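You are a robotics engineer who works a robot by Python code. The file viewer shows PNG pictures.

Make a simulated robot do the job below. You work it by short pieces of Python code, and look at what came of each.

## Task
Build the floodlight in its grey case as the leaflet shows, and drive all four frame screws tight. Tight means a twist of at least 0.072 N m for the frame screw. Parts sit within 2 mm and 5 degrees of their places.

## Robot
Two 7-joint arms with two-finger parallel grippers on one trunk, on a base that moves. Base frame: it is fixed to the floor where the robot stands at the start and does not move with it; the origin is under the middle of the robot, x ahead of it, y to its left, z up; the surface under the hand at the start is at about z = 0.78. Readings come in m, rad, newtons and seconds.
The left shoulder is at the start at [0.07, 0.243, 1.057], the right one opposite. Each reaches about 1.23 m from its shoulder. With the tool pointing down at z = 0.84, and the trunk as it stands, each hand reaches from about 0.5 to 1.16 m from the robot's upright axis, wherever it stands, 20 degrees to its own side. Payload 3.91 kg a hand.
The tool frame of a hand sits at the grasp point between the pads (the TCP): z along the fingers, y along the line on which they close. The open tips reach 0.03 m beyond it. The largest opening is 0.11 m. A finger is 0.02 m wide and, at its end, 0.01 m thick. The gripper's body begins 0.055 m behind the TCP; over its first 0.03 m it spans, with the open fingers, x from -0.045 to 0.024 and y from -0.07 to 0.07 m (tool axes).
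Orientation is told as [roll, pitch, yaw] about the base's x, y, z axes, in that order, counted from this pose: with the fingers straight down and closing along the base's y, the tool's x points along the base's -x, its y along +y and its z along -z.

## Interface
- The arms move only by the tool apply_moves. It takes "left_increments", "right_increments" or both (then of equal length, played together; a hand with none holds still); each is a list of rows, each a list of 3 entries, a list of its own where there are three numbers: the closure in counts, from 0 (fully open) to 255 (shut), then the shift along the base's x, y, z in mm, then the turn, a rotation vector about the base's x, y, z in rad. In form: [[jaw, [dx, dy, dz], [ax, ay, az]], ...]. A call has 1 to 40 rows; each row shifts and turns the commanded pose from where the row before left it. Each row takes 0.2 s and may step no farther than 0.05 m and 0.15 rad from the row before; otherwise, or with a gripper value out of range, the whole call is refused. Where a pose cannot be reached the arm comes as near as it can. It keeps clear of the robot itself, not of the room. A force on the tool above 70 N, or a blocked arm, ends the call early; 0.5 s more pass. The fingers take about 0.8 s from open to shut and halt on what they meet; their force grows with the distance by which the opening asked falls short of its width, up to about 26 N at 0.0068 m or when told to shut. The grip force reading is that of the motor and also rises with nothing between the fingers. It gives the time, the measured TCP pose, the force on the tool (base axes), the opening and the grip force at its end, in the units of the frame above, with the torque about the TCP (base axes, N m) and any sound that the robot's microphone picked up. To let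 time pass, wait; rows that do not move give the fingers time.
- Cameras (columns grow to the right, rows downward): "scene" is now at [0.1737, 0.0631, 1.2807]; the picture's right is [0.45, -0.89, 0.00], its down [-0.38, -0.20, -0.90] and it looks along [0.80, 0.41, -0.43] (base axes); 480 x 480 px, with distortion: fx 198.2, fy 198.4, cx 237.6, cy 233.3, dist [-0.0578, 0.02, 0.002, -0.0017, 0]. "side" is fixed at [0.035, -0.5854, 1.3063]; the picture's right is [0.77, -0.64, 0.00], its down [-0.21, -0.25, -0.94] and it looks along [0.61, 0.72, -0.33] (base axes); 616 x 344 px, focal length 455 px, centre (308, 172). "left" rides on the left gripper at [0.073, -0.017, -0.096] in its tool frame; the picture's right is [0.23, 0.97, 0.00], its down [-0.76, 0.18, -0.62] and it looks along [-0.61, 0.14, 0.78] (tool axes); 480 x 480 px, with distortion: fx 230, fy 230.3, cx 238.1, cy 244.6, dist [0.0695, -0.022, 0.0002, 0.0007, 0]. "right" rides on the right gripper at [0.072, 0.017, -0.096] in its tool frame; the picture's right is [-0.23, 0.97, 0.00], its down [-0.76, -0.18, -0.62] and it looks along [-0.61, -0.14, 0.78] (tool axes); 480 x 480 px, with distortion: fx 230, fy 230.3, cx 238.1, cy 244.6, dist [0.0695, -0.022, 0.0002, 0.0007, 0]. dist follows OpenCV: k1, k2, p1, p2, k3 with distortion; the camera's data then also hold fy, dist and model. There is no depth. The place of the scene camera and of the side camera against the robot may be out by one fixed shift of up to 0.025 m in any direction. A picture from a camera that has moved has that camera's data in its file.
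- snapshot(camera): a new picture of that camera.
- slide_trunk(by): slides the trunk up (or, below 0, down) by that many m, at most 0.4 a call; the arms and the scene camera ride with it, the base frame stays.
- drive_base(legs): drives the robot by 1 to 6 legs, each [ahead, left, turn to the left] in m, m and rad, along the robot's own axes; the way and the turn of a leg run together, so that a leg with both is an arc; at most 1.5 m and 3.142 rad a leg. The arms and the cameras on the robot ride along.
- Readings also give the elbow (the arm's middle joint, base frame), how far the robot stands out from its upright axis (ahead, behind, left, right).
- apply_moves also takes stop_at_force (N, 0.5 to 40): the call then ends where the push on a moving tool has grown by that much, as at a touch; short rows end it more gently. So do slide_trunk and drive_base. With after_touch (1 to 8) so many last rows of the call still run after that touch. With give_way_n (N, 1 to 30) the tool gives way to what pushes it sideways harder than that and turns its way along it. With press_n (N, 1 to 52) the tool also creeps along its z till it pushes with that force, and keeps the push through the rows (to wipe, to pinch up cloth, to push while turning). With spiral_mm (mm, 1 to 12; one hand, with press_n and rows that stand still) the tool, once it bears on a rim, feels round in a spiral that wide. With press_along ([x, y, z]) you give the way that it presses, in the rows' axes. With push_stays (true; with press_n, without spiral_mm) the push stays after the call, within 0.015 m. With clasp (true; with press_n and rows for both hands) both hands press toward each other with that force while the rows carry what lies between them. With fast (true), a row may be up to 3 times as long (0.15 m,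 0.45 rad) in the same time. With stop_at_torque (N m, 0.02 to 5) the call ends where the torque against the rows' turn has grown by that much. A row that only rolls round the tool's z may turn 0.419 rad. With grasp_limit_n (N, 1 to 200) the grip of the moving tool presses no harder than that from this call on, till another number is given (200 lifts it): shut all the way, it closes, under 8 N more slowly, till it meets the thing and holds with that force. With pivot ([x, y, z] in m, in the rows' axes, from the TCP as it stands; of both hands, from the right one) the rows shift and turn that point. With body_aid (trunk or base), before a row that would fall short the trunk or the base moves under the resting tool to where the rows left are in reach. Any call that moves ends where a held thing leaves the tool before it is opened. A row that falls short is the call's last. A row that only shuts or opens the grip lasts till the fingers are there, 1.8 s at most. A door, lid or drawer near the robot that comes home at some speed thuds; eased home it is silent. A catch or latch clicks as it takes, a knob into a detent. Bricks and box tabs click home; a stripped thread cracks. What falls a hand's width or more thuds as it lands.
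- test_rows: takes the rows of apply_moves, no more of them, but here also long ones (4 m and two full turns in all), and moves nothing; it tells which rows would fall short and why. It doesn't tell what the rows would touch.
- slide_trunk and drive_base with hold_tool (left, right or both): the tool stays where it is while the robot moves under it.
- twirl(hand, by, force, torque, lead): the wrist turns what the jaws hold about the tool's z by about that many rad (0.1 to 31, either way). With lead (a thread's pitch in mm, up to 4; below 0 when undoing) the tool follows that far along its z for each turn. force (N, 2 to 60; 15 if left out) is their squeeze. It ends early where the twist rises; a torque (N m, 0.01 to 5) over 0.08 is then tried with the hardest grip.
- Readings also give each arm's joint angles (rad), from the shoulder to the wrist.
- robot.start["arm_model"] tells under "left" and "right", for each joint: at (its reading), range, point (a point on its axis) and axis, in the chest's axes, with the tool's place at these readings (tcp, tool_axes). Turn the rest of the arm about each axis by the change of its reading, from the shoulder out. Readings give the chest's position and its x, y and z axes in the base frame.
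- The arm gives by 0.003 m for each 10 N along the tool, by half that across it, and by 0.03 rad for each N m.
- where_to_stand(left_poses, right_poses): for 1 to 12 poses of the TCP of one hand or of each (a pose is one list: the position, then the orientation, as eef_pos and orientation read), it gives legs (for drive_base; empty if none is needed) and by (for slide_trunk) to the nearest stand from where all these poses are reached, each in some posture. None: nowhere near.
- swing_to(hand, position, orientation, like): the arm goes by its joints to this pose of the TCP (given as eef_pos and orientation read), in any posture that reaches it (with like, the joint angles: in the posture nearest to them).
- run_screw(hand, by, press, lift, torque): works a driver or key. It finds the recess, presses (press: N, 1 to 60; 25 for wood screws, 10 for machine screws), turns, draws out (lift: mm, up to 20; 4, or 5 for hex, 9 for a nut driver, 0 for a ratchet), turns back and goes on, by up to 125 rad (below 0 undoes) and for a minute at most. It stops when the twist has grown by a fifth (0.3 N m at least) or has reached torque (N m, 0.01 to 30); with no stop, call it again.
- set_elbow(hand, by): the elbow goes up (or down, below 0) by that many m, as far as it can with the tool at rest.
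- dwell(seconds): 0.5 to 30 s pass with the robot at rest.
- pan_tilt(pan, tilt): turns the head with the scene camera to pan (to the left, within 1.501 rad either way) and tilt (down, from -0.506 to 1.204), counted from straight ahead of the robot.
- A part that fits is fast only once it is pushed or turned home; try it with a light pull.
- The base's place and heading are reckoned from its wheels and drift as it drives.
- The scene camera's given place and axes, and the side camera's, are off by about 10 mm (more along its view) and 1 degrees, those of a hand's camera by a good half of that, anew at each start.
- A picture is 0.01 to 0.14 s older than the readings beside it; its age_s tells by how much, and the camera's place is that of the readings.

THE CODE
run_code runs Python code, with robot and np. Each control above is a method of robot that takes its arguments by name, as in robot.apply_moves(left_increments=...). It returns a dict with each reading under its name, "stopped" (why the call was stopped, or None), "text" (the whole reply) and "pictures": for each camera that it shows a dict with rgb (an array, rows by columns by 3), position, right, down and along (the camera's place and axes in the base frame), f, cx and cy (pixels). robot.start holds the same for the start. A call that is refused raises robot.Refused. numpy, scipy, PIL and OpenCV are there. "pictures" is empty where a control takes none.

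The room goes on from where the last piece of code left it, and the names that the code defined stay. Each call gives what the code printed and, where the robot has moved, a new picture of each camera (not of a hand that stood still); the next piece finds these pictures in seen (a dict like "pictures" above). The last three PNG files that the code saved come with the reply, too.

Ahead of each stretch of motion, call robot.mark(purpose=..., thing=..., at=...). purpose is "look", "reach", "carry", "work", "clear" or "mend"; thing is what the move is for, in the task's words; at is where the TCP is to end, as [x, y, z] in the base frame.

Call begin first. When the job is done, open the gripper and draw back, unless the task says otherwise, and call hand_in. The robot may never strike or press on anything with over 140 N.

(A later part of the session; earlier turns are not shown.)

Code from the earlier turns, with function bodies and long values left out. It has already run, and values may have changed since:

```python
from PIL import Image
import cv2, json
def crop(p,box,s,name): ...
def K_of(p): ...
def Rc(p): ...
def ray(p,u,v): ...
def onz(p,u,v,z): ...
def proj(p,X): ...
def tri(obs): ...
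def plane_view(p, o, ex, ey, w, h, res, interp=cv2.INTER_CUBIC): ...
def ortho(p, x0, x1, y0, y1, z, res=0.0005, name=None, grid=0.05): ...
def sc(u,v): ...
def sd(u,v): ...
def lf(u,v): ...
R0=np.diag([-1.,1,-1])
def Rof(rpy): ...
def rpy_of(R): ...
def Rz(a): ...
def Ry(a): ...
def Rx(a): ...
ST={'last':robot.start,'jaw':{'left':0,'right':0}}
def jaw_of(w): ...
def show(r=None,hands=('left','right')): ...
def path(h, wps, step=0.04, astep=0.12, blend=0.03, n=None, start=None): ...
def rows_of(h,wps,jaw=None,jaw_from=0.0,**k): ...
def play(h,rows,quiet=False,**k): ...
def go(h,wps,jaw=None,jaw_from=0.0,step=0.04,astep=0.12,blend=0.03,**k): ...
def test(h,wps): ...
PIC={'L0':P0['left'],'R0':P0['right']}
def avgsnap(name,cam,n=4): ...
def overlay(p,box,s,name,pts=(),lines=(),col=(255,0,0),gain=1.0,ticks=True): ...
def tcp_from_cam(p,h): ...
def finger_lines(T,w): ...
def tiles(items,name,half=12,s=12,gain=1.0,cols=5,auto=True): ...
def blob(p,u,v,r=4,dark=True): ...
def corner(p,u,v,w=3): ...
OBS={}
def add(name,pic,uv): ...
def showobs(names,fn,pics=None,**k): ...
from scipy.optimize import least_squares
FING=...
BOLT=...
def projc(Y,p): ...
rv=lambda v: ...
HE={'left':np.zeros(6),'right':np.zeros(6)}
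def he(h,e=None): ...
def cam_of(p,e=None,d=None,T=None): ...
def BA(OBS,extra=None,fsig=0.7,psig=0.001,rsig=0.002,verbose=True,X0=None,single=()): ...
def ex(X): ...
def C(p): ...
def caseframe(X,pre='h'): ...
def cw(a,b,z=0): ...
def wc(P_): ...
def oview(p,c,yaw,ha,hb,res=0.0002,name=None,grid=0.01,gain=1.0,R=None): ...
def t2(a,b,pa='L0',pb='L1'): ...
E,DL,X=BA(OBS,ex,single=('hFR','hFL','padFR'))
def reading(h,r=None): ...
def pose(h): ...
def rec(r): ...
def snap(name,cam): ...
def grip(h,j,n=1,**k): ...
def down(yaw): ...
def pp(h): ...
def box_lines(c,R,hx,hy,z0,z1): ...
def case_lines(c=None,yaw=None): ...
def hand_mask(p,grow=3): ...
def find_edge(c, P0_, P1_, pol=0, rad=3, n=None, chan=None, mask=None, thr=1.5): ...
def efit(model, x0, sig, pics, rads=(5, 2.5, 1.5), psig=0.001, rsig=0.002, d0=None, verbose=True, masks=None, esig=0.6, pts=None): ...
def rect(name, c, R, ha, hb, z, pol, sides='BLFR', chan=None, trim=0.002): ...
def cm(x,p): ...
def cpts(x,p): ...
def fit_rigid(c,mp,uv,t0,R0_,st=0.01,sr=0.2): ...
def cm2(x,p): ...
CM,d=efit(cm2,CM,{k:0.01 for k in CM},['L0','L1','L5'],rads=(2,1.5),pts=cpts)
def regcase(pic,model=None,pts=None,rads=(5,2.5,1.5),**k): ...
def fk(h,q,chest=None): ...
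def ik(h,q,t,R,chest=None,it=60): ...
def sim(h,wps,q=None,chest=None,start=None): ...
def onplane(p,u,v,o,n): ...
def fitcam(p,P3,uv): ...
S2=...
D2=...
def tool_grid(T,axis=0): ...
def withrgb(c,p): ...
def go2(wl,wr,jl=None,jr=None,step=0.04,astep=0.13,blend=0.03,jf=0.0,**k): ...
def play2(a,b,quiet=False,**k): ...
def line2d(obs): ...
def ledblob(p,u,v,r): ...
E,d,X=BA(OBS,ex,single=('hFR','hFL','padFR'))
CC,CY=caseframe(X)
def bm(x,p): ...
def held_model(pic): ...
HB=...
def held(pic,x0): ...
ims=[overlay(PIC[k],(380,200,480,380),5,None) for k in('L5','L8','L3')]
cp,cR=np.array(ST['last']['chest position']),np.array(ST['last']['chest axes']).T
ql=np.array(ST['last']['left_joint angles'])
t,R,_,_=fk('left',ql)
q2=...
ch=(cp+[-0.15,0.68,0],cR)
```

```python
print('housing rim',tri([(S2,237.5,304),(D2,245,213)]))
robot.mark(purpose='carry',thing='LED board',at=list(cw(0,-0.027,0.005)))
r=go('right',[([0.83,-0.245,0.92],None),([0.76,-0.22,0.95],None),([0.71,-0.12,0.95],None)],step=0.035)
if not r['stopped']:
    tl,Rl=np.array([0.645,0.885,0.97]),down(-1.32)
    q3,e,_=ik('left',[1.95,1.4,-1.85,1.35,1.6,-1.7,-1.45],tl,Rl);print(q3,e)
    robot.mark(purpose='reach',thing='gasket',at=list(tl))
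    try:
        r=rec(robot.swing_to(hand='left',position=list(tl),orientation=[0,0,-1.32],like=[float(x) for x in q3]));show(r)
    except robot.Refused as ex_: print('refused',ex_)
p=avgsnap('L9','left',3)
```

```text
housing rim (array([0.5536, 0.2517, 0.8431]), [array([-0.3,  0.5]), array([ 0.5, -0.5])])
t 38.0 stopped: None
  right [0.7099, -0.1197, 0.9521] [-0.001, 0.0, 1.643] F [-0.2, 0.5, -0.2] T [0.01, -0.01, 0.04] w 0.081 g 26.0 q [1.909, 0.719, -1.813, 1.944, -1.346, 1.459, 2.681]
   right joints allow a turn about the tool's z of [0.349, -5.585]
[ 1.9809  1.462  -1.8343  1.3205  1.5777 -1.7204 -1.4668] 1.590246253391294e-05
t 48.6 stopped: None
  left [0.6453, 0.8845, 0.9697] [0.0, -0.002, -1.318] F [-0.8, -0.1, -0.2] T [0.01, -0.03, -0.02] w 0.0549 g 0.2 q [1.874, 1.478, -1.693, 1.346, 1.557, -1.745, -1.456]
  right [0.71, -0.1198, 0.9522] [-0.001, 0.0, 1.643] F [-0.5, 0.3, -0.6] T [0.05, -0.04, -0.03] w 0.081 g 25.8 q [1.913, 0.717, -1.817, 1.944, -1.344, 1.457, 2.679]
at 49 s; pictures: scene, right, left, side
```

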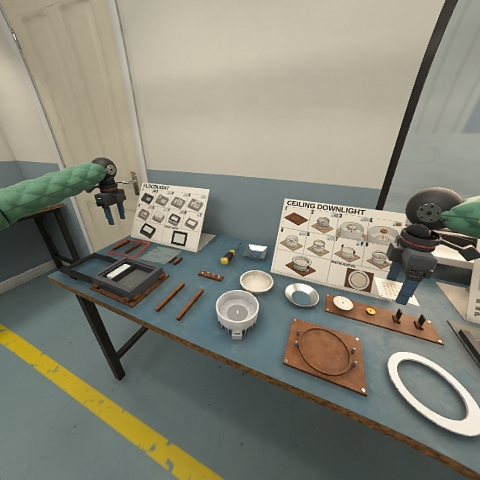

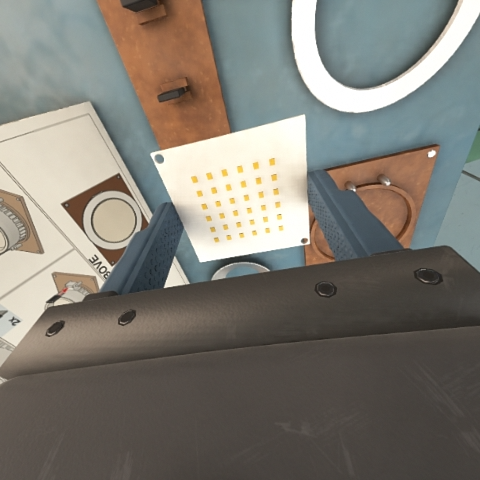

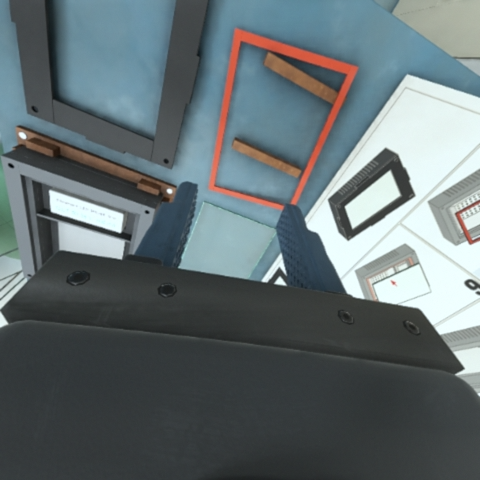

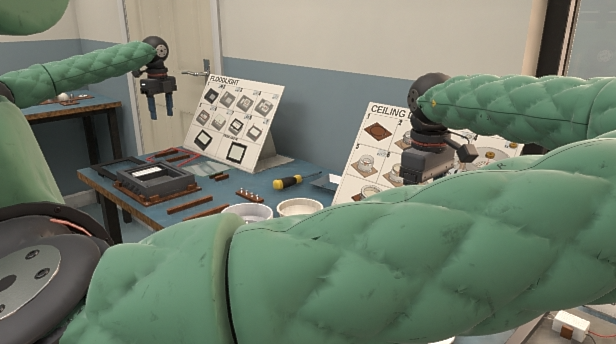

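```python
robot.mark(purpose='carry',thing='LED board',at=[0.56,0.56,0.95])
r=rec(robot.drive_base(legs=[[-0.147,0.68,0.0]],hold_tool='left'));show(r);print(r['robot x, y, heading'],r['chest position'],r['chest axes'])
r=rec(robot.pan_tilt(pan=0.0,tilt=0.6))
avgsnap('L10','left',3);avgsnap('R6','right',3);avgsnap('S1','scene',3)
HB6=held('R6',HB)
overlay(C('L9'),(0,0,480,310),3.2,'a.png',lines=case_lines());overlay(C('L10'),(0,0,480,310),3.2,'b.png',lines=case_lines());overlay(C('R6'),(0,0,480,310),3.2,'c.png',lines=case_lines());
```

```text
t 62.7 stopped: None
  left [0.6529, 0.8613, 0.9692] [-0.001, -0.002, -1.346] F [-0.5, -0.2, -0.5] T [-0.01, 0.01, 0.02] w 0.0549 g 0.0 q [1.824, 0.778, -1.698, 1.759, 1.749, -1.581, -0.347]
  right [0.5627, 0.5376, 0.953] [-0.001, 0.0, 1.619] F [0.4, 0.2, -1.1] T [-0.01, 0.0, 0.01] w 0.081 g 25.8 q [1.916, 0.716, -1.815, 1.948, -1.344, 1.461, 2.686]
[-0.1423, 0.6814, -0.024] [-0.1322, 0.6795, 1.0537] [[0.9995, -0.0282, -0.0103], [0.0282, 0.9996, -0.0006], [0.0103, 0.0003, 0.9999]]
R6 [ 0.  0. -0. -0. -0. -0.] bB:16 -0.02~0.09 | bL:26 -0.02~0.10 | bF:15 -0.02~0.12 | bR:26 0.01~0.10
x=-1.70(0.09)  y=-0.19(0.10)  z=29.59(0.20)  rx=-1.20(6.53)  ry=-4.50(3.62)  rz=1.08(2.06)
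at 64 s; pictures: scene, right, left, side, a.png, b.png, c.png
```

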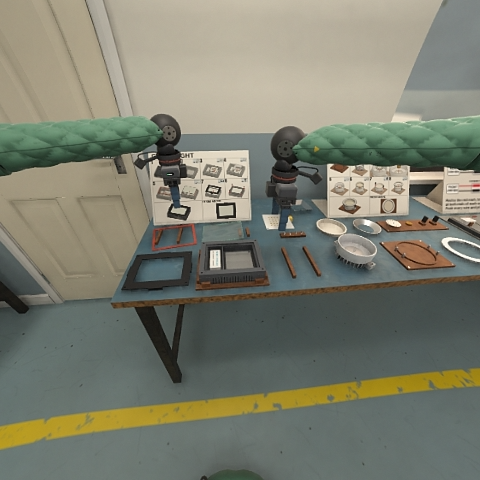

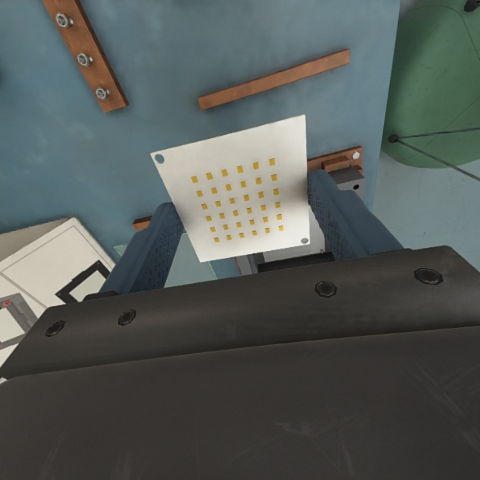

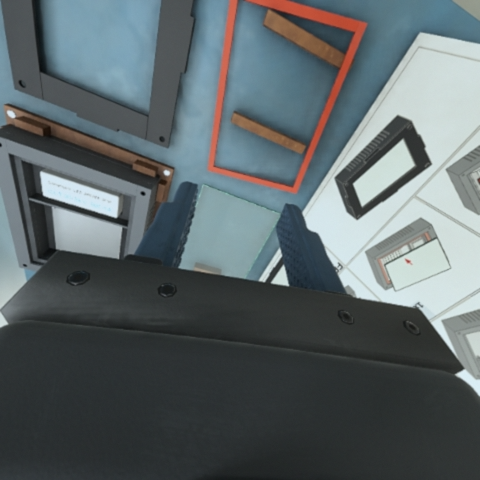

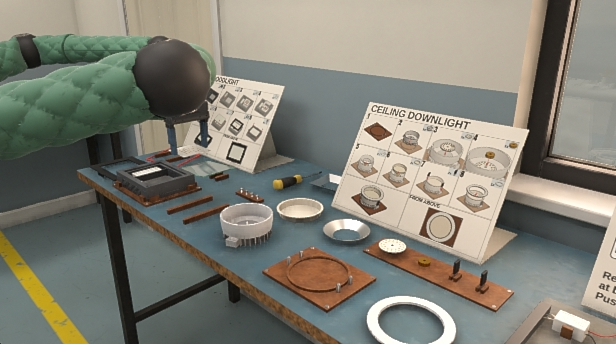

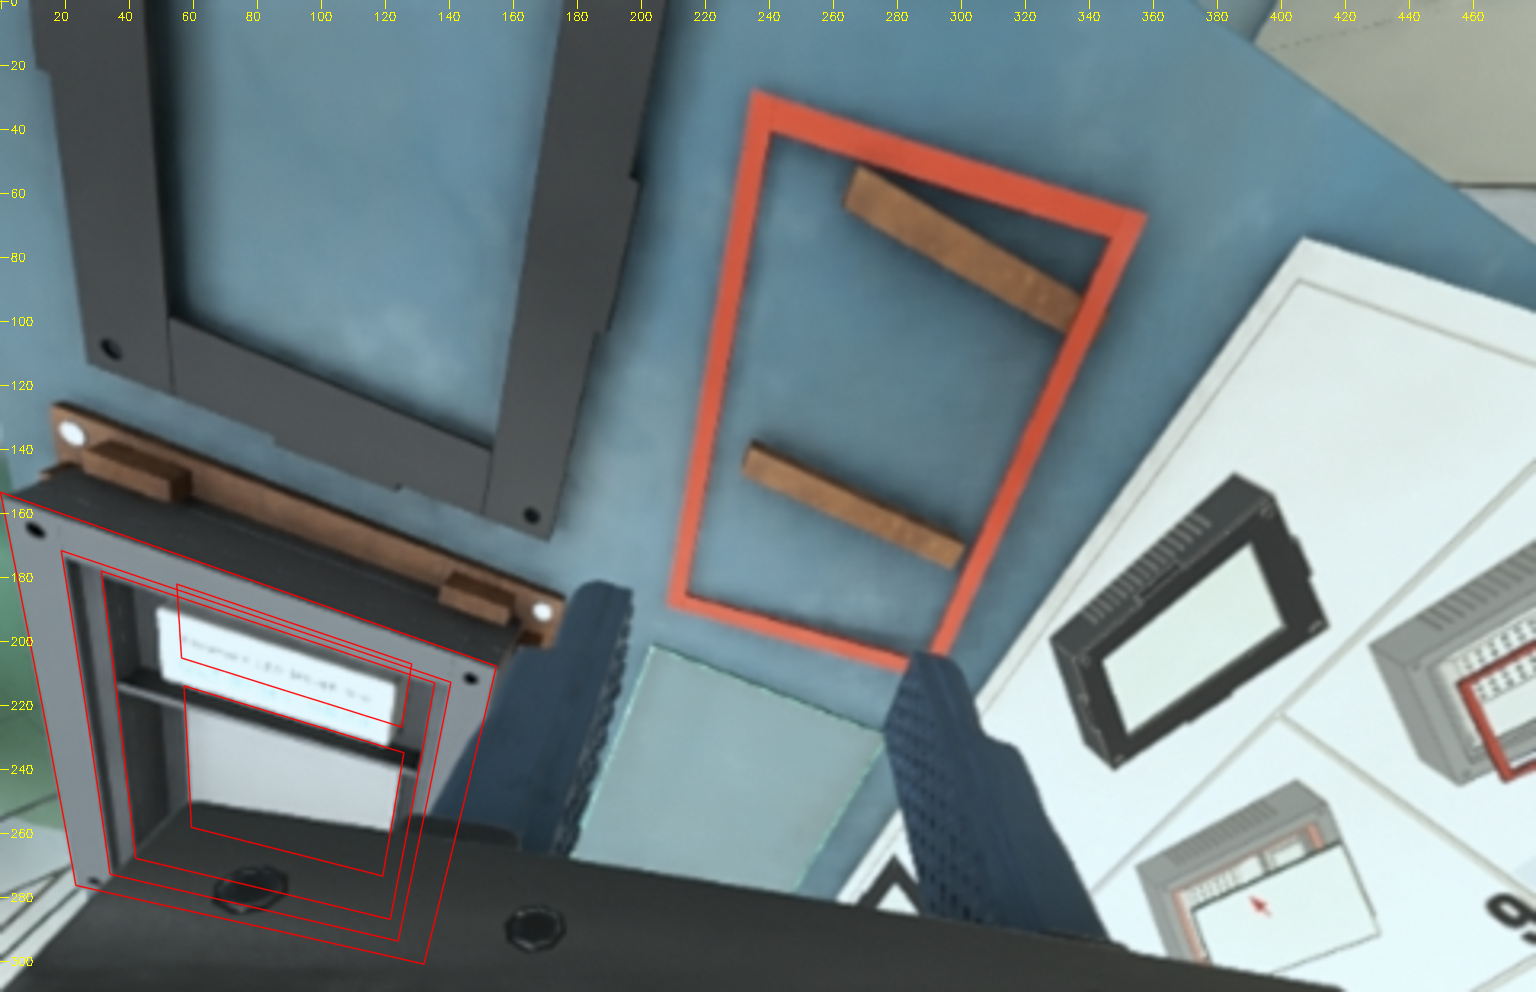

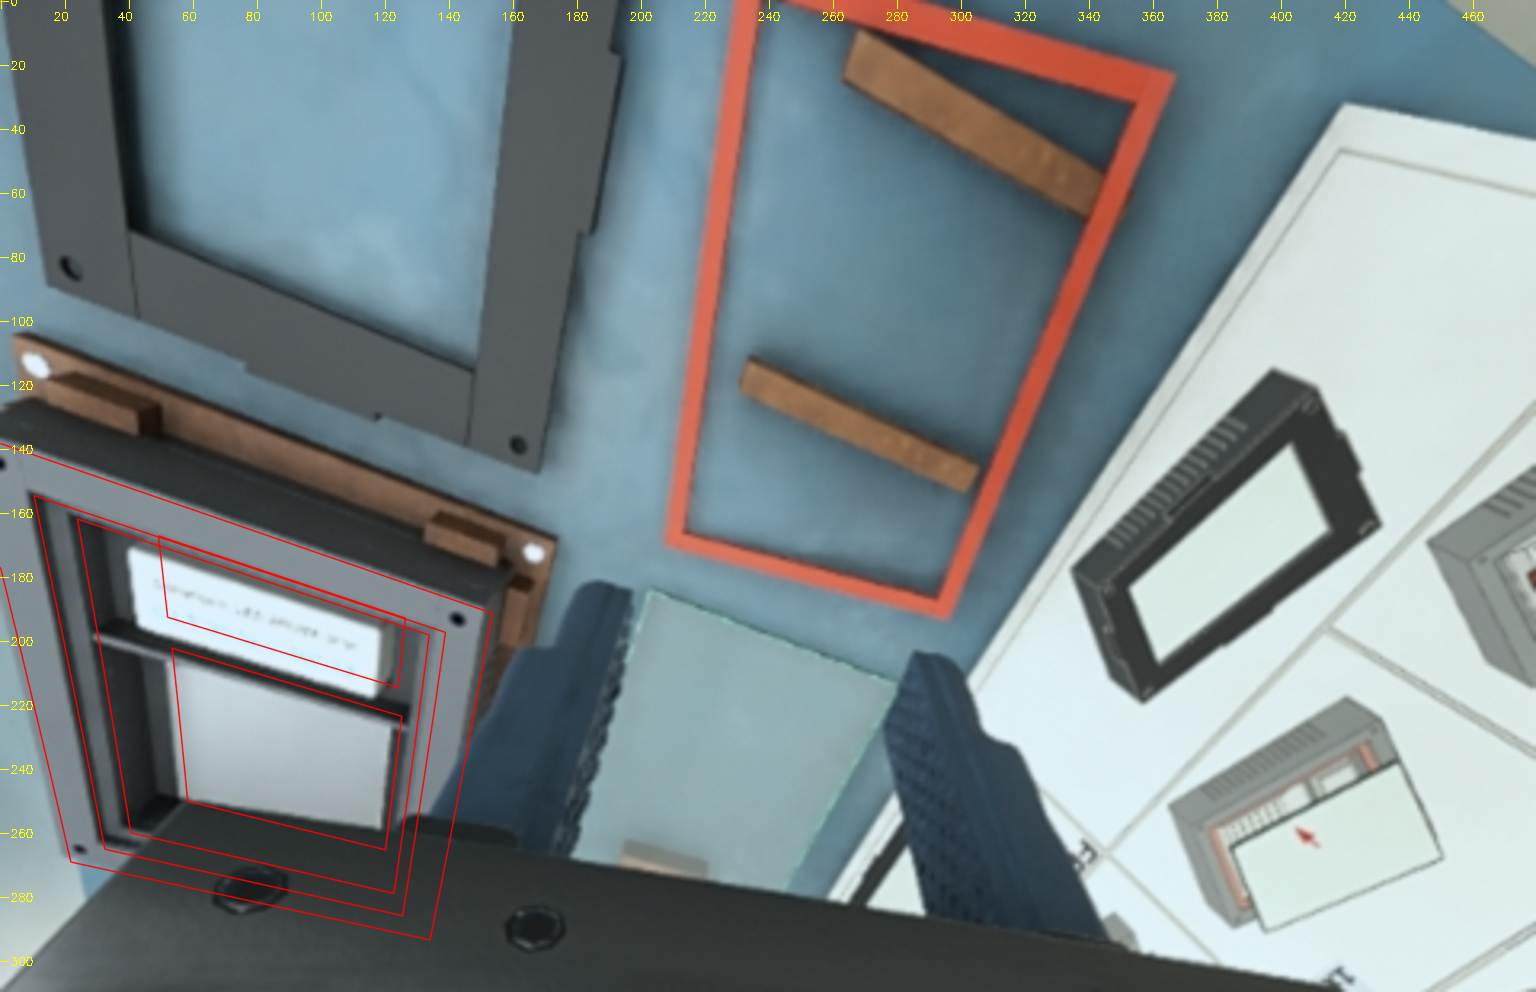

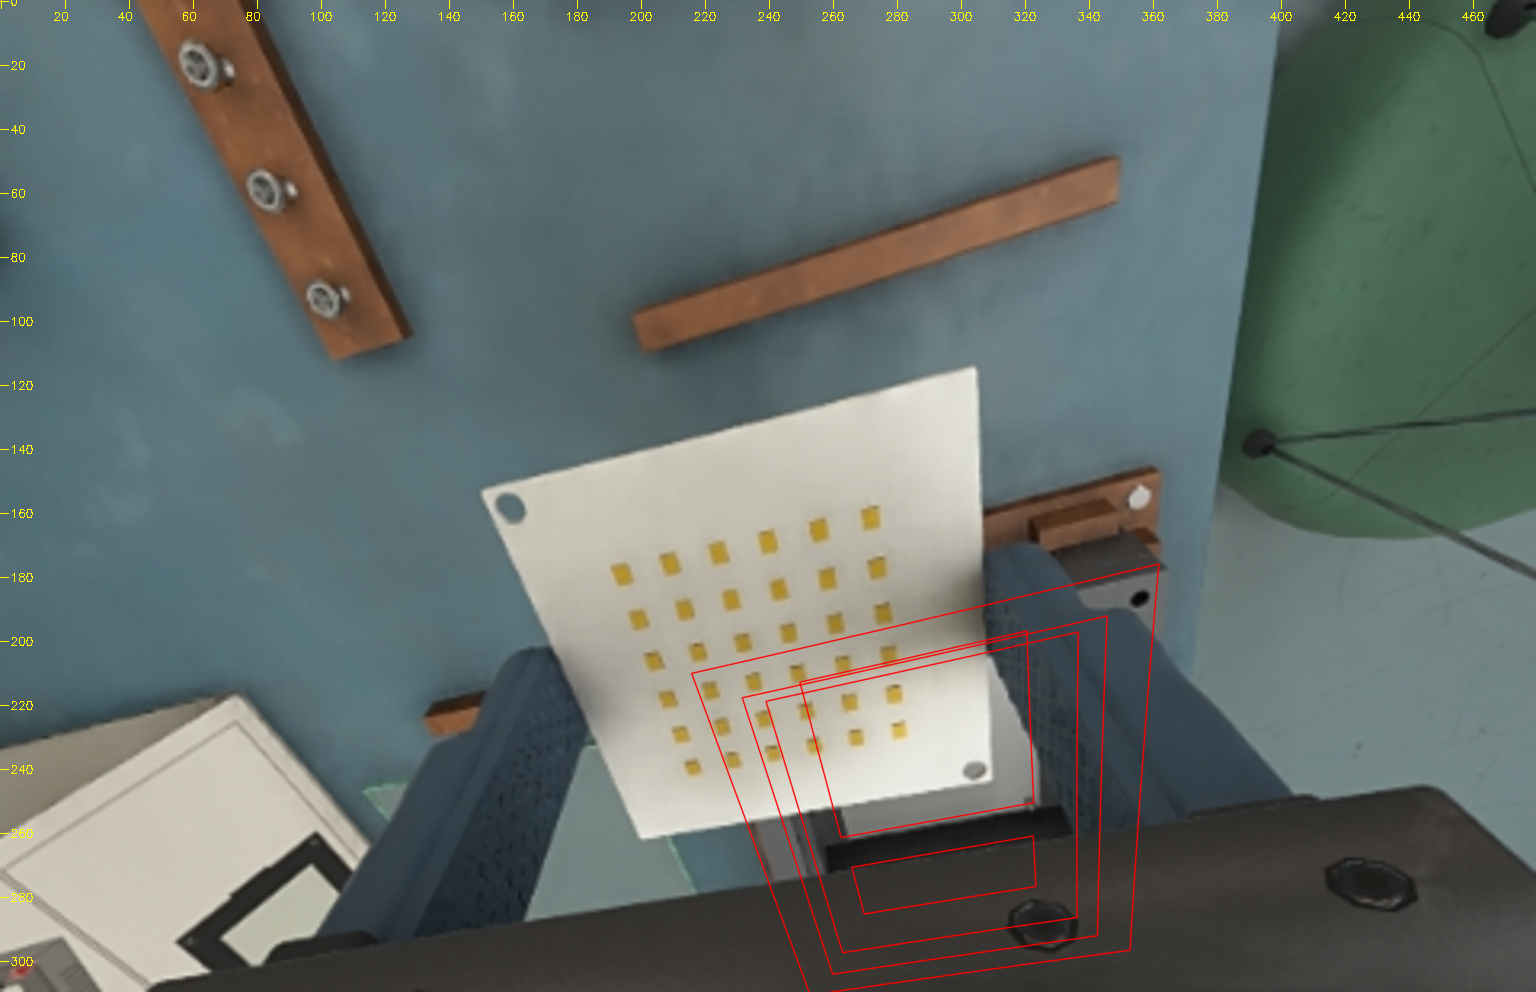

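```python
OLD=[k for k in PIC if k not in('L10','R6','S1')]
tgt=cw(0,-0.027,0.05)+[-0.003,0,0]
robot.mark(purpose='carry',thing='LED board',at=list(cw(0,-0.027,0.006)))
r=go('right',[(tgt+[0,0,0.03],down(CY+np.pi/2)),(tgt,None)],step=0.03);pp('right')
avgsnap('R7','right',3);avgsnap('L11','left',2)
overlay(C('R7'),(0,0,480,310),3.2,'a.png',lines=case_lines());
```

```text
t 66.0 stopped: None
  right [0.5185, 0.6545, 0.8792] [0.002, -0.002, 1.643] F [0.0, -1.3, 0.1] T [0.0, 0.04, -0.03] w 0.081 g 26.1 q [1.834, 0.532, -1.833, 1.995, -1.421, 1.361, 2.89]
   right joints allow a turn about the tool's z of [0.175, -5.76]
  cam-TCP right [0.5185 0.6538 0.8777] [ 0.0022 -0.0011  1.6433]
at 66 s; pictures: scene, right, side, a.png
```

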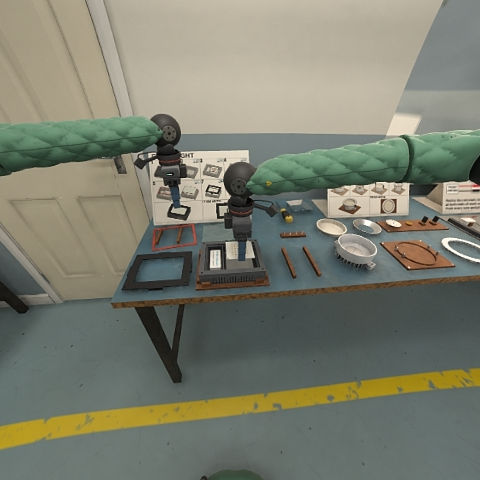

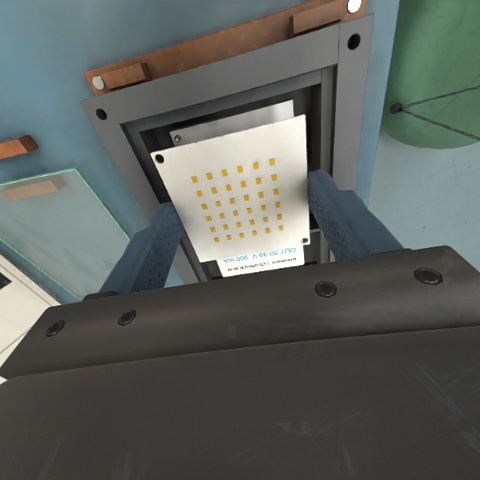

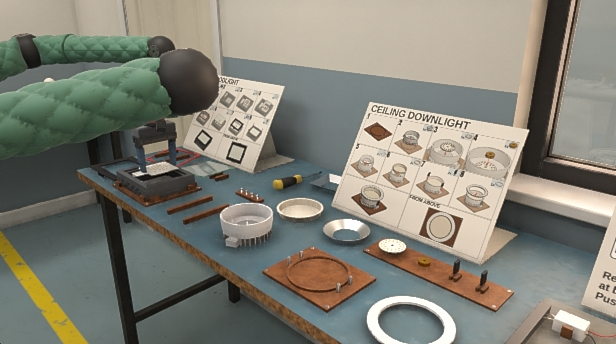

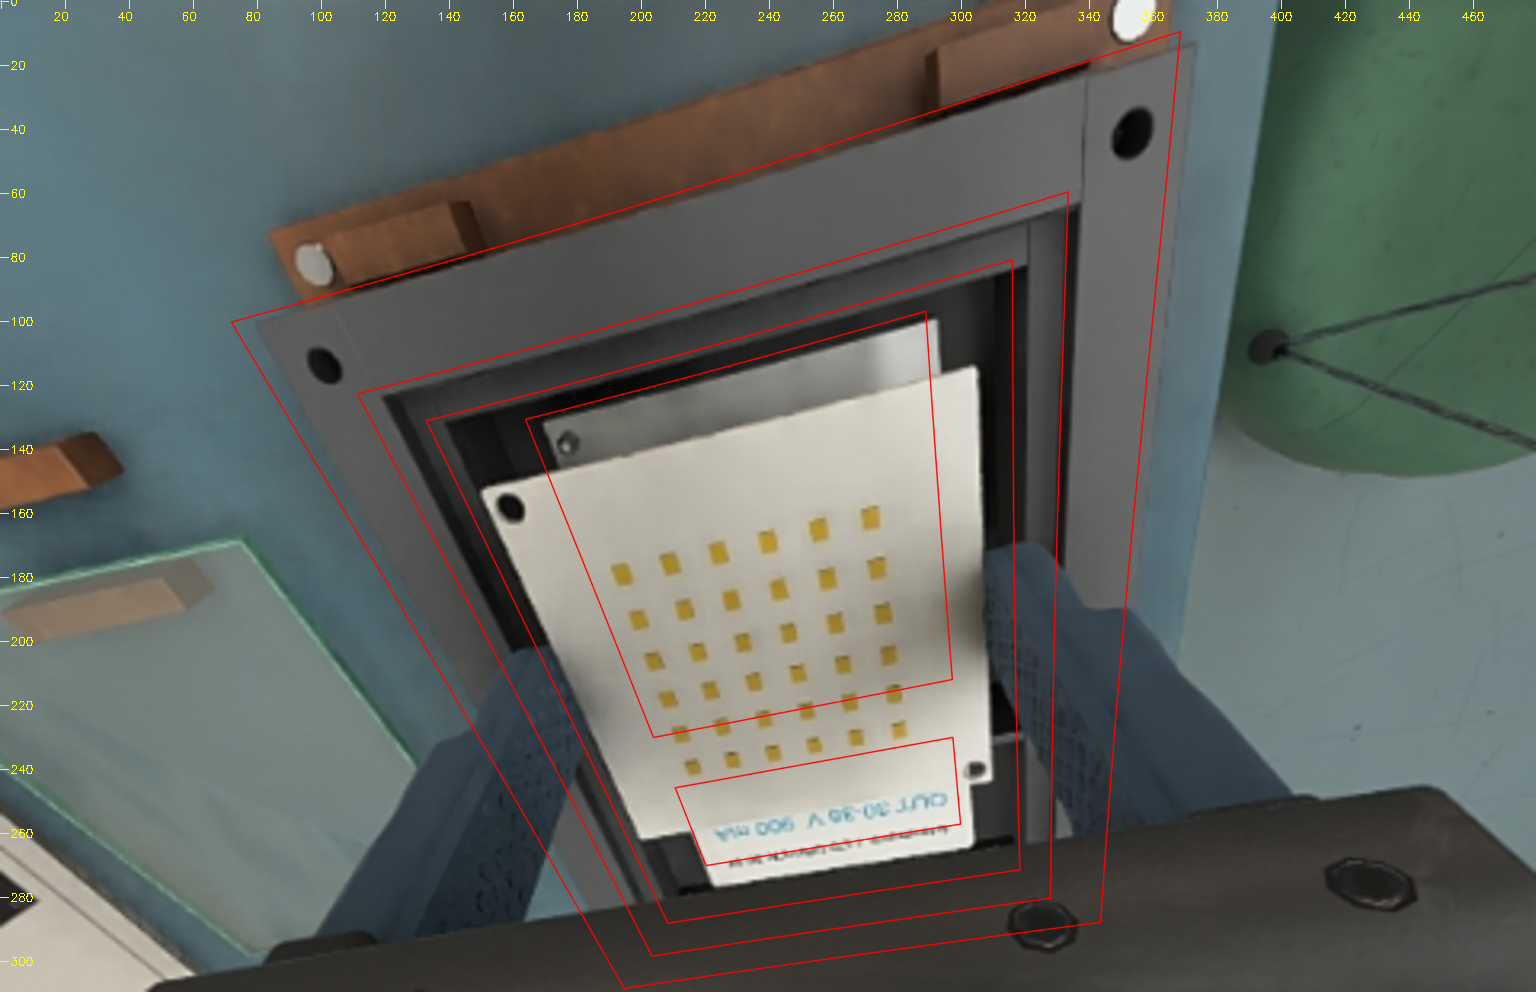

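```python
add('hBR','R7',blob('R7',100.7,113.6,7));add('hFR','R7',blob('R7',353.5,41,9.5));add('hFR','R6',blob('R6',355.7,186.5,4))
add('padBR','R7',corner('R7',169.2,131.6));add('padFR','R7',corner('R7',292.8,99.2))
add('hBL','L9',blob('L9',146.7,211.5,3.3));add('hFL','L9',blob('L9',10.7,165,4.2));add('hBL','L10',blob('L10',142.6,193,3.5));add('hFR','L10',blob('L10',24.5,265,2.5))
add('frhBR','L9',blob('L9',165.7,160.6,3.6));add('frhBR','L10',blob('L10',161.5,138.5,4));add('frhFR','L9',(34.3,108.6));add('frhFR','L10',(21.8,83.3))
add('nBL','L9',blob('L9',169,190.5,3.8,False));add('nBL','L10',blob('L10',166.3,172.3,4,False));add('nBL','L8',blob('L8',355.2,90.3,6,False))
add('nFL','L9',blob('L9',21.9,135,5,False));add('nFL','L10',blob('L10',10.7,113.5,5.5,False));add('nFL','L0',blob('L0',344,165,3.3,False))
add('nFR','L0',blob('L0',218.3,145.2,3.6,False));add('nFR','R6',blob('R6',355.6,154.7,4.6,False))
add('nBR','L0',blob('L0',209.8,231.3,2.2,False));add('nBR','R7',blob('R7',97.6,82,8,False))
add('s2','R6',(60.6,19.2));add('s3','R6',(81.3,58.4));add('s4','R6',(99.8,92.6))
add('gkFR','L9',(207.8,188.8));add('gkFR','L10',(207,169.8));add('gkFL','L9',(234.2,27));add('gkBL','L9',(358.8,66.4));add('gkBL','L10',(368,23));add('gkBR','L10',(296.2,193.8))
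add('glFL','L9',(203,201.3));add('glFL','L10',(202,183.6));add('glFR','R7',(74.6,168.8))
add('lf5','L9',corner('L9',327.3,198.3));add('lf5','L10',corner('L10',334,177.3));add('lf6','L9',corner('L9',415,195.8));add('lf6','L10',corner('L10',431.8,163.5))
OBS['lf5'].pop('L8',None);OBS['lf6'].pop('L8',None)
for n in('lf5','lf6'): add(n,'L8',corner('L8',*proj(C('L8'),X[n])[0]))
FING['left']+=[((.01,-.02755,.03),(197.8,183.6)),((.01,.02755,.03),(285.0,202.4)),((-.01,.02755,.03),(274.9,227.4))]
showobs(['s2','s3','s4','gkFR','gkFL','gkBL','gkBR','glFL','glFR','lf5','lf6','frhFR','nBR'],'a.png',half=8,s=10,cols=9)
def BA2(OBS,extra=None,fsig=0.5,psig=0.0008,rsig=0.0015,X0={}):
    names=[n for n in OBS if len(OBS[n])>1];pics=sorted({p for n in names for p in OBS[n]})
    Xi=[X0[n] if n in X0 else tri([(cam_of(p),*uv) for p,uv in OBS[n].items()])[0] for n in names]
    x0=np.r_[HE['left'],HE['right'],0,0,0,0.023,-0.063,0.025,0.045,0,0,0,np.zeros(6*len(pics)),np.ravel(Xi)]
    idx={p:([i for i,n in enumerate(names) if p in OBS[n]],np.array([OBS[n][p] for n in names if p in OBS[n]])) for p in pics}
    def unp(x): return {'left':x[:6],'right':x[6:12]},x[12:22],x[22:22+6*len(pics)].reshape(-1,6),x[22+6*len(pics):].reshape(-1,3)
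    c0=np.array([.52,.68,0])
    def f(x,rep=False):
        E,g,Dl,X=unp(x);r=[g[:3]/0.0004];W=rv([0,0,g[9]])
        if not OLD: r.append(g[7:]/1e-4)
        for h in E:
            a,B=he(h,E[h]);r+=[E[h][:3]/0.004,E[h][3:]/0.008]
            Q=np.array([q for q,_ in FING[h]]);Q=Q+np.sign(Q)*g[:3]
            e=projc((Q-a)@B,PIC['L0'])-np.array([u for _,u in FING[h]]);r.append(e.ravel()/fsig)
            Q=np.array([[g[3],y,g[4]] for y in(-g[6],-g[5],g[5],g[6])])
            e2=projc((Q-a)@B,PIC['L0'])-np.array(BOLT[h]);r.append(e2.ravel()/0.7)
            if rep: print(h,'finger res',e.ravel().round(1),'bolt',e2.ravel().round(1))
        for p,d in zip(pics,Dl):
            T=PIC[p]['T']
            if p in OLD: T=(c0+W@(T[0]-c0)+[g[7],g[8],0],W@T[1])
            c=cam_of(p,E[PIC[p]['cam']],d,T);i,uv=idx[p]
            e=projc((X[i]-c['position'])@Rc(c),c)-uv;r+=[e.ravel()/0.3,d[:3]/psig,d[3:]/rsig]
            if rep: print(p,'rms %.2f'%np.sqrt((e**2).mean()),'d',(d*1000).round(1),[(names[j],q.round(1)) for j,q in zip(i,e) if np.abs(q).max()>0.8])
        if extra: r.append(np.array(extra(dict(zip(names,X)))))
        return np.concatenate(r)
    s=least_squares(f,x0,loss='soft_l1',f_scale=1.5,x_scale=0.001,max_nfev=40)
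    E,g,Dl,X=unp(s.x)
    f(s.x,True);sd_=np.sqrt(np.diag(np.linalg.pinv(s.jac.T@s.jac)));print('HE',s.x[:12]*1000,'\nsd',(sd_[:12]*1000).round(1),'g',g)
    return E,dict(zip(pics,Dl)),dict(zip(names,X)),g
E,d,X2,g=BA2(OBS,ex,X0=X)
for n in X2: print(n,X2[n])
print(np.linalg.norm(X2['hBR']-X2['hBL']),np.linalg.norm(X2['hBR']-X2['hFR']),np.linalg.norm(X2['bFR']-X2['bBL'])/2**.5)
```

```text
left finger res [ 0.1 -0.4  0.2 -0.   0.1 -0.1 -0.5  0.  -0.   0.2  0.   0.4  0.2 -0.2] bolt [-0.1  0.2  0.1 -0.   0.2  0.1 -0.3 -0. ]
right finger res [-0.2  0.1  0.3  0.3 -0.   0.  -0.1  0. ] bolt [ 0.2  0.4 -0.1  0.  -0.2 -0.1  0.1 -0.5]
L0 rms 0.24 d [-0.1  0.8  0.4  0.8 -0.3  0.7] []
L1 rms 0.20 d [ 0.3 -1.3  0.6 -2.3 -1.  -0. ] []
L10 rms 0.15 d [ 0.2 -0.1  0.5  0.   0.1  0.8] []
L2 rms 0.11 d [-0.5  0.3  0.2  0.4  0.4  0.1] []
L3 rms 0.14 d [-0.1  0.2 -1.   0.4 -0.1  0.1] []
L5 rms 0.12 d [-0.   0.1 -0.5 -0.1 -0.5 -0.3] []
L6 rms 0.04 d [ 1.6  0.3  0.2  0.  -0.2  0.1] []
L7 rms 0.05 d [ 0.3 -0.4 -0.6 -0.   0.  -0.2] []
L8 rms 0.12 d [-0.3 -1.1  0.7 -0.9  1.1 -1.1] []
L9 rms 0.08 d [-0.5  0.5 -0.7  0.3 -0.2  0.3] []
R0 rms 0.02 d [-0.2 -0.1 -0.  -0.2  0.3 -0.3] []
R1 rms 0.03 d [ 0.3  0.2 -0.   0.2 -0.3  0.1] []
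R2 rms 0.02 d [-0.1 -0.1  0.   0.   0.  -0.1] []
R6 rms 0.08 d [-0.1 -0.1 -0.6 -0.  -0.  -0.4] []
R7 rms 0.10 d [-0.1  0.2  0.7 -0.3  0.5 -0.1] []
HE [-0.1867 -1.0763 -7.2644 -2.0297  3.0641 -2.9287 -4.5346 -1.8101 -3.1828  6.261  -2.4104 -1.5222] 
sd [0.4 0.2 0.6 1.1 1.4 1.3 0.4 0.3 0.6 1.6 2.2 1.6] g [-0.0003  0.0006  0.      0.0231 -0.0637  0.0252  0.0459 -0.0029  0.0011 -0.0043]
hBR [0.5881 0.5993 0.8295]
hBL [0.576  0.7727 0.8295]
hFR [0.4548 0.59   0.8295]
hFL [0.4427 0.7635 0.8295]
padBR [0.562  0.6176 0.8043]
padBL [0.5559 0.7013 0.8043]
padFL [0.4728 0.6954 0.8043]
padFR [0.4786 0.6119 0.8042]
frFRi [0.4571 0.8316 0.7898]
frBLo [0.5661 1.0075 0.788 ]
gkFR [0.634  0.8108 0.78  ]
gkFL [0.5958 0.9655 0.7799]
gkBR [0.7484 0.8391 0.7976]
gkBL [0.7107 0.9935 0.7971]
glFR [0.6439 0.6337 0.7989]
glFL [0.635  0.7913 0.7815]
lfBR [0.7976 0.5937 0.7833]
lf1 [0.7989 0.6618 0.7954]
lf2 [0.7909 0.7446 0.7965]
lf3 [0.8332 0.6643 0.8495]
lf4 [0.8242 0.7475 0.8516]
lf5 [0.7794 0.8764 0.7938]
lf6 [0.8128 0.9351 0.8582]
s1 [0.6851 0.4016 0.7978]
s2 [0.6831 0.4255 0.7974]
s3 [0.6817 0.4494 0.7974]
s4 [0.6803 0.4735 0.7971]
dFRt [0.7172 0.509  0.801 ]
dFRb [0.7172 0.5083 0.7809]
ledBR [ 0.9914 -0.2555  0.7802]
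ledFR [ 0.9464 -0.2588  0.7801]
ledFL [ 0.9432 -0.214   0.7804]
ledBL [ 0.9881 -0.2108  0.7806]
bhBR [ 1.007  -0.2695  0.7805]
bhFL [ 0.9274 -0.2001  0.7798]
bFR [ 0.9294 -0.2783  0.7793]
bBL [ 1.0051 -0.1915  0.7802]
ftB [ 1.0359 -0.1625  0.7818]
dlBR [ 0.8443 -0.1757  0.7843]
plB [ 0.7959 -0.2615  0.7881]
plF [ 0.7307 -0.266   0.7885]
gp [ 0.8316 -0.315   0.7854]
l3 [ 0.8571 -0.3652  0.7859]
frBRo [0.5833 0.817  0.7882]
frhBR [0.5745 0.8246 0.7893]
frhFR [0.441  0.8127 0.7893]
frhBL [0.5591 0.9983 0.7885]
nBL [0.5892 0.7878 0.7872]
nFL [0.4276 0.7763 0.7876]
nFR [0.4418 0.5751 0.7879]
nBR [0.6012 0.586  0.7916]
0.17388322601498069 0.13363688558444273 0.08146254857774668
at 66 s; pictures: a.png
```

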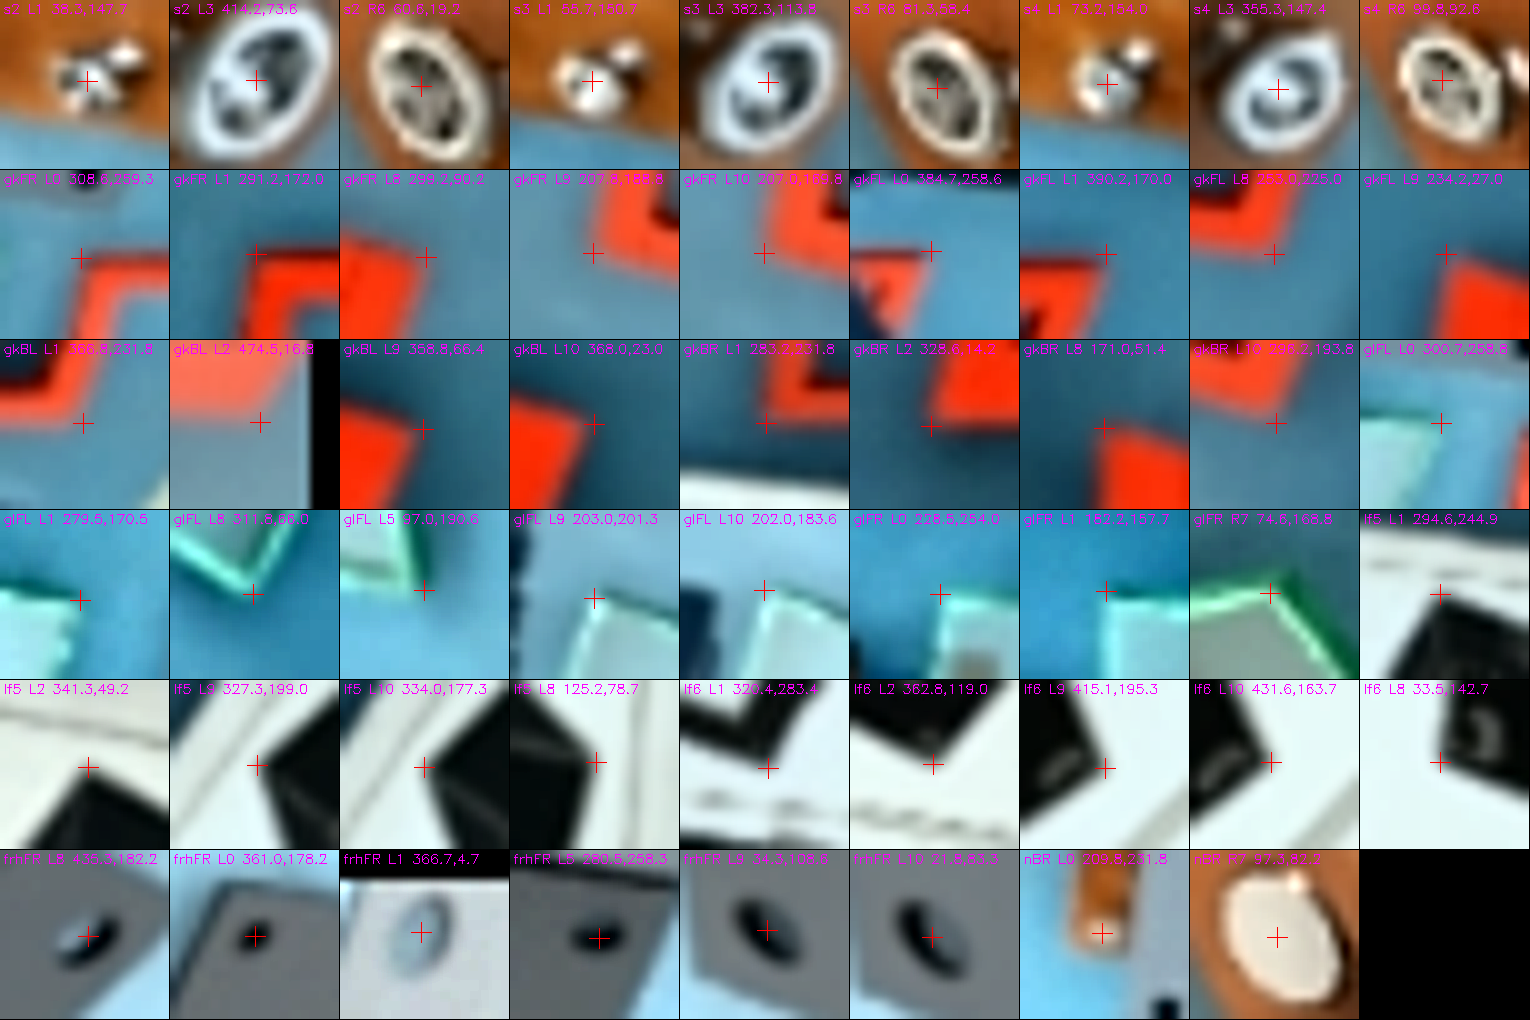

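```python
W=rv([0,0,g[9]]);c0=np.array([.52,.68,0])
for k in OLD:
    T=PIC[k]['T'];PIC[k]['T']=(c0+W@(T[0]-c0)+[g[7],g[8],0],W@T[1])
GOLD=g.copy();OLD=[];HE.update(E);DL.clear();DL.update(d);X=X2;CC,CY=caseframe(X)
def polymask(c,Q,grow=4):
    m=np.zeros((480,480),'u1');Q=np.array(Q);Q=np.concatenate([np.linspace(Q[i],Q[(i+1)%len(Q)],8) for i in range(len(Q))])
    cv2.fillPoly(m,[np.clip(proj(c,Q),-2000,2000).round().astype(np.int32)],1);return cv2.dilate(m,np.ones((2*grow+1,)*2,'u1'))>0
bmask=np.zeros((480,480),'u1');cv2.fillPoly(bmask,[np.array([(150,152),(305,114),(310,244),(199,262)])],1);bmask=cv2.dilate(bmask,np.ones((9,9),'u1'))>0
def cm3(x,p):
    c=np.array([x['x'],x['y'],x['z']]);R=Rz(x['yaw'])
    return cm(x,p)+rect('cav',c,R,x['ca'],x['cb'],x['cz'],-1,'BFR' if p not in('L0','L1') else 'BLFR')
CM.update(x=CC[0],y=CC[1],z=CC[2],yaw=CY)
CM,d=efit(cm3,CM,{k:0.01 for k in CM},['L0','L1','L5','L6','L7','R7'],rads=(2,1.5),pts=cpts,masks={'R7':bmask},psig=0.0008,rsig=0.0015)
DL.update(d);CC=np.array([CM['x'],CM['y'],CM['z']]);CY=CM['yaw']
HB['h']=0.0408;HB=held('R5',HB)
T=C('R7')['T'];print('TCP',wc(T[0]),rpy_of(T[1]),CY+np.pi/2)
c=cam_of('R5');T5=c['T']
HH=[T5[1].T@(onplane(c,*blob('R5',*uv),T5[0]+T5[1]@[0,0,HB['z']+0.0003],T5[1][:,2])-T5[0]) for uv in((159.3,158.3,6),(304.2,240.2,4.2))]
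print(HH,[wc(T[0]+T[1]@h) for h in HH])
ims=[oview(C(k),cw(sa*.037,-.025-sa*.037,CM['pz']),CY,0.008,0.008,0.00005,None,0.002) for k,sa in(('L1',1),('R7',1),('L1',-1),('L5',-1),('L7',-1))]
Image.fromarray(np.hstack(ims)).save('a.png')
for k in('L1','R7','L5','L7'): print(k,wc(C(k)['position']))
ims=[oview(c,T5[0]+T5[1]@h,0,0.008,0.008,0.00005,None,0.002,R=T5[1]@R0@Rz(-np.pi/2)) for h in HH]
Image.fromarray(np.hstack(ims)).save('b.png')
```

```text
L0 [-0.2  1.   0.3  1.3  0.2  0.3] recB:40 -0.00~0.09 | recL:15 -0.12~0.06 | recF:35 -0.00~0.08 | recR:38 0.07~0.16 | padB:26 0.25~0.09 | padL:26 0.25~0.06 | padF:26 0.13~0.09 | padR:26 0.25~0.09 | cavB:40 -0.12~0.10 | cavL:30 -0.12~0.08 | cavF:34 -0.12~0.10 | cavR:34 -0.12~0.08 | hBR [0. 0.] | hBL [ 0.1 -0.1] | hFR [ 0.  -0.1] | hFL [-0.1  0. ]
L1 [ 0.2 -1.5  0.3 -0.8  0.1  0.3] recB:40 -0.00~0.08 | recL:38 -0.01~0.08 | recR:29 -0.13~0.14 | padB:26 0.13~0.09 | padL:26 0.13~0.08 | padF:13 0.11~0.08 | padR:24 0.11~0.09 | cavB:40 -0.12~0.12 | cavL:34 -0.00~0.08 | cavF:5 -0.28~0.15 | cavR:28 -0.01~0.11 | hBR [0. 0.] | hBL [-0.1  0.1]
L5 [-0.5  0.1 -0.7  0.2  0.  -0.6] recB:23 -0.01~0.06 | recL:23 -0.02~0.12 | recF:29 -0.01~0.03 | padB:18 -0.12~0.07 | padL:26 -0.01~0.08 | padF:24 -0.00~0.07 | cavB:24 0.01~0.17 | cavF:30 -0.00~0.08
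L6 [ 1.2  0.3  0.1 -0.2 -0.2  0.8] recB:20 0.01~0.14 | recL:29 -0.00~0.09 | recF:26 -0.02~0.06 | padB:16 -0.12~0.12 | padL:26 -0.02~0.07 | padF:23 -0.01~0.07 | cavB:21 0.02~0.21 | cavF:26 -0.00~0.08
L7 [-0.2 -0.3 -0.6  0.2 -0.2 -0.6] recB:27 -0.13~0.15 | recL:21 0.00~0.11 | recF:28 -0.01~0.04 | padB:16 -0.12~0.08 | padL:26 0.01~0.10 | padF:22 -0.01~0.07 | cavB:25 0.14~0.20 | cavF:30 0.00~0.08 | hBL [0.  0.1]
R7 [-0.4  0.5  0.6 -0.3 -0.   0.7] recB:21 0.00~0.07 | recF:14 0.00~0.10 | recR:38 0.00~0.08 | padB:1 0.00~0.00 | padF:2 -0.49~0.00 | padR:26 -0.13~0.12 | cavB:6 0.01~0.05 | cavF:17 0.00~0.08 | cavR:34 0.12~0.10 | hBR [-0.1  0.1] | hFR [-0.1 -0. ]
x=515.09(0.34)  y=681.57(0.36)  z=829.52(0.66)  yaw=70.22(0.73)  ra=59.87(0.18)  rb=80.74(0.23)  pa=-0.01(0.04)  pb=-24.93(0.10)  ph=41.83(0.12)  pz=-25.25(0.21)  ha=66.73(0.21)  hb=86.84(0.25)  ca=53.85(0.16)  cb=73.85(0.21)  cz=-6.08(0.15)
R5 [ 0.  0. -0.  0. -0.  0.] bB:16 -0.00~0.09 | bL:25 -0.00~0.11 | bF:15 -0.00~0.14 | bR:25 -0.00~0.08
x=-1.20(0.09)  y=-0.12(0.10)  z=28.64(0.21)  rx=-0.30(6.71)  ry=-3.86(3.70)  rz=1.98(2.10)
TCP [ 0.001  -0.0274  0.0488] [ 0.0022 -0.0008  1.644 ] 1.6410136242420688
[array([ 0.0358, -0.0371,  0.0289]), array([-0.0388,  0.0369,  0.0289])] [array([ 0.0382, -0.063 ,  0.0198]), array([-0.0361,  0.0113,  0.02  ])]
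L1 [-0.0411  0.0118  0.3176]
R7 [-0.0137 -0.0955  0.148 ]
L5 [ 0.0207 -0.0235  0.1541]
L7 [ 0.0182 -0.0217  0.125 ]
at 66 s; pictures: a.png, b.png
```

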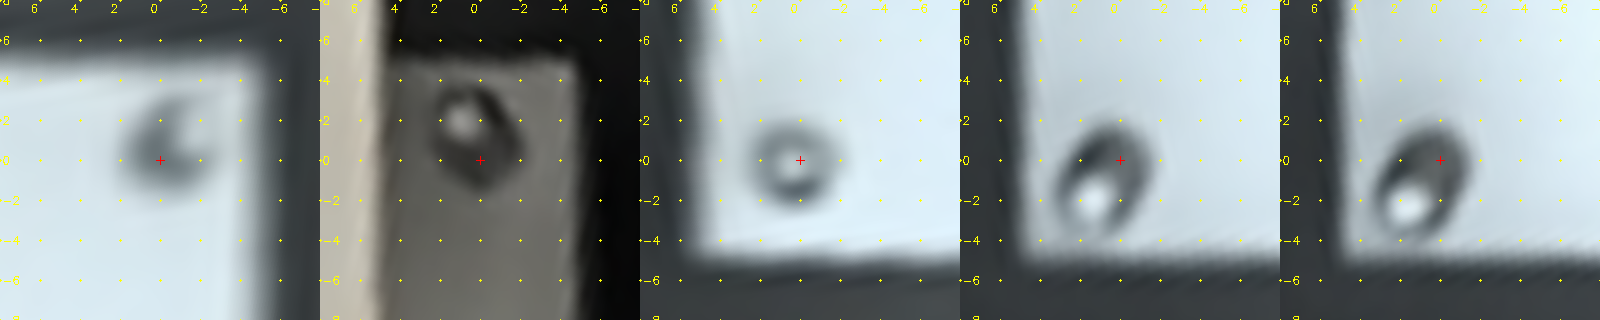

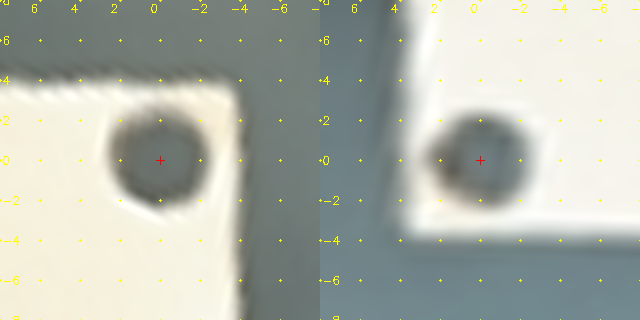

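```python
def rel(h,d,dR=None,jaw=None,step=0.01,**k):
    t,R=pose(h);return go(h,[(t+np.array(d),R if dR is None else dR@R)],jaw=jaw,step=step,**k)
def cv_(a,b,z): return Rz(CY)@np.array([a,b,z])/1000
r=rel('right',cv_(-1.05,0.85,-36),step=0.012)
avgsnap('R8','right',3);regcase('R8',cm3,masks={'R8':bmask},rads=(4,2,1.5))
T=C('R8')['T'];print([wc(T[0]+T[1]@h)*1000 for h in HH])
overlay(C('R8'),(40,0,420,290),4,'a.png',lines=[s[1:3] for s in cm3(CM,0)]);
```

```text
t 67.6 stopped: None
  right [0.517, 0.6535, 0.8432] [0.004, -0.002, 1.643] F [-0.2, 0.3, -0.4] T [0.02, -0.02, 0.0] w 0.081 g 26.0 q [1.805, 0.524, -1.868, 1.997, -1.464, 1.323, 2.901]
   right joints allow a turn about the tool's z of [0.349, -5.76]
R8 [ 0.7 -0.6  0.4  0.   0.   0.6] recB:11 0.01~0.06 | recF:12 0.01~0.06 | recR:38 -0.00~0.09 | cavB:14 0.01~0.05 | cavF:10 0.00~0.11 | cavR:34 0.00~0.10

TCP in case [ -0.05 -27.56  13.22] [ 0.005  -0.0012  1.6442] yaw-CY 1.5740
[array([ 37.056 , -63.2071, -15.9467]), array([-37.2237,  11.1242, -15.4903])]
at 68 s; pictures: scene, right, side, a.png
```

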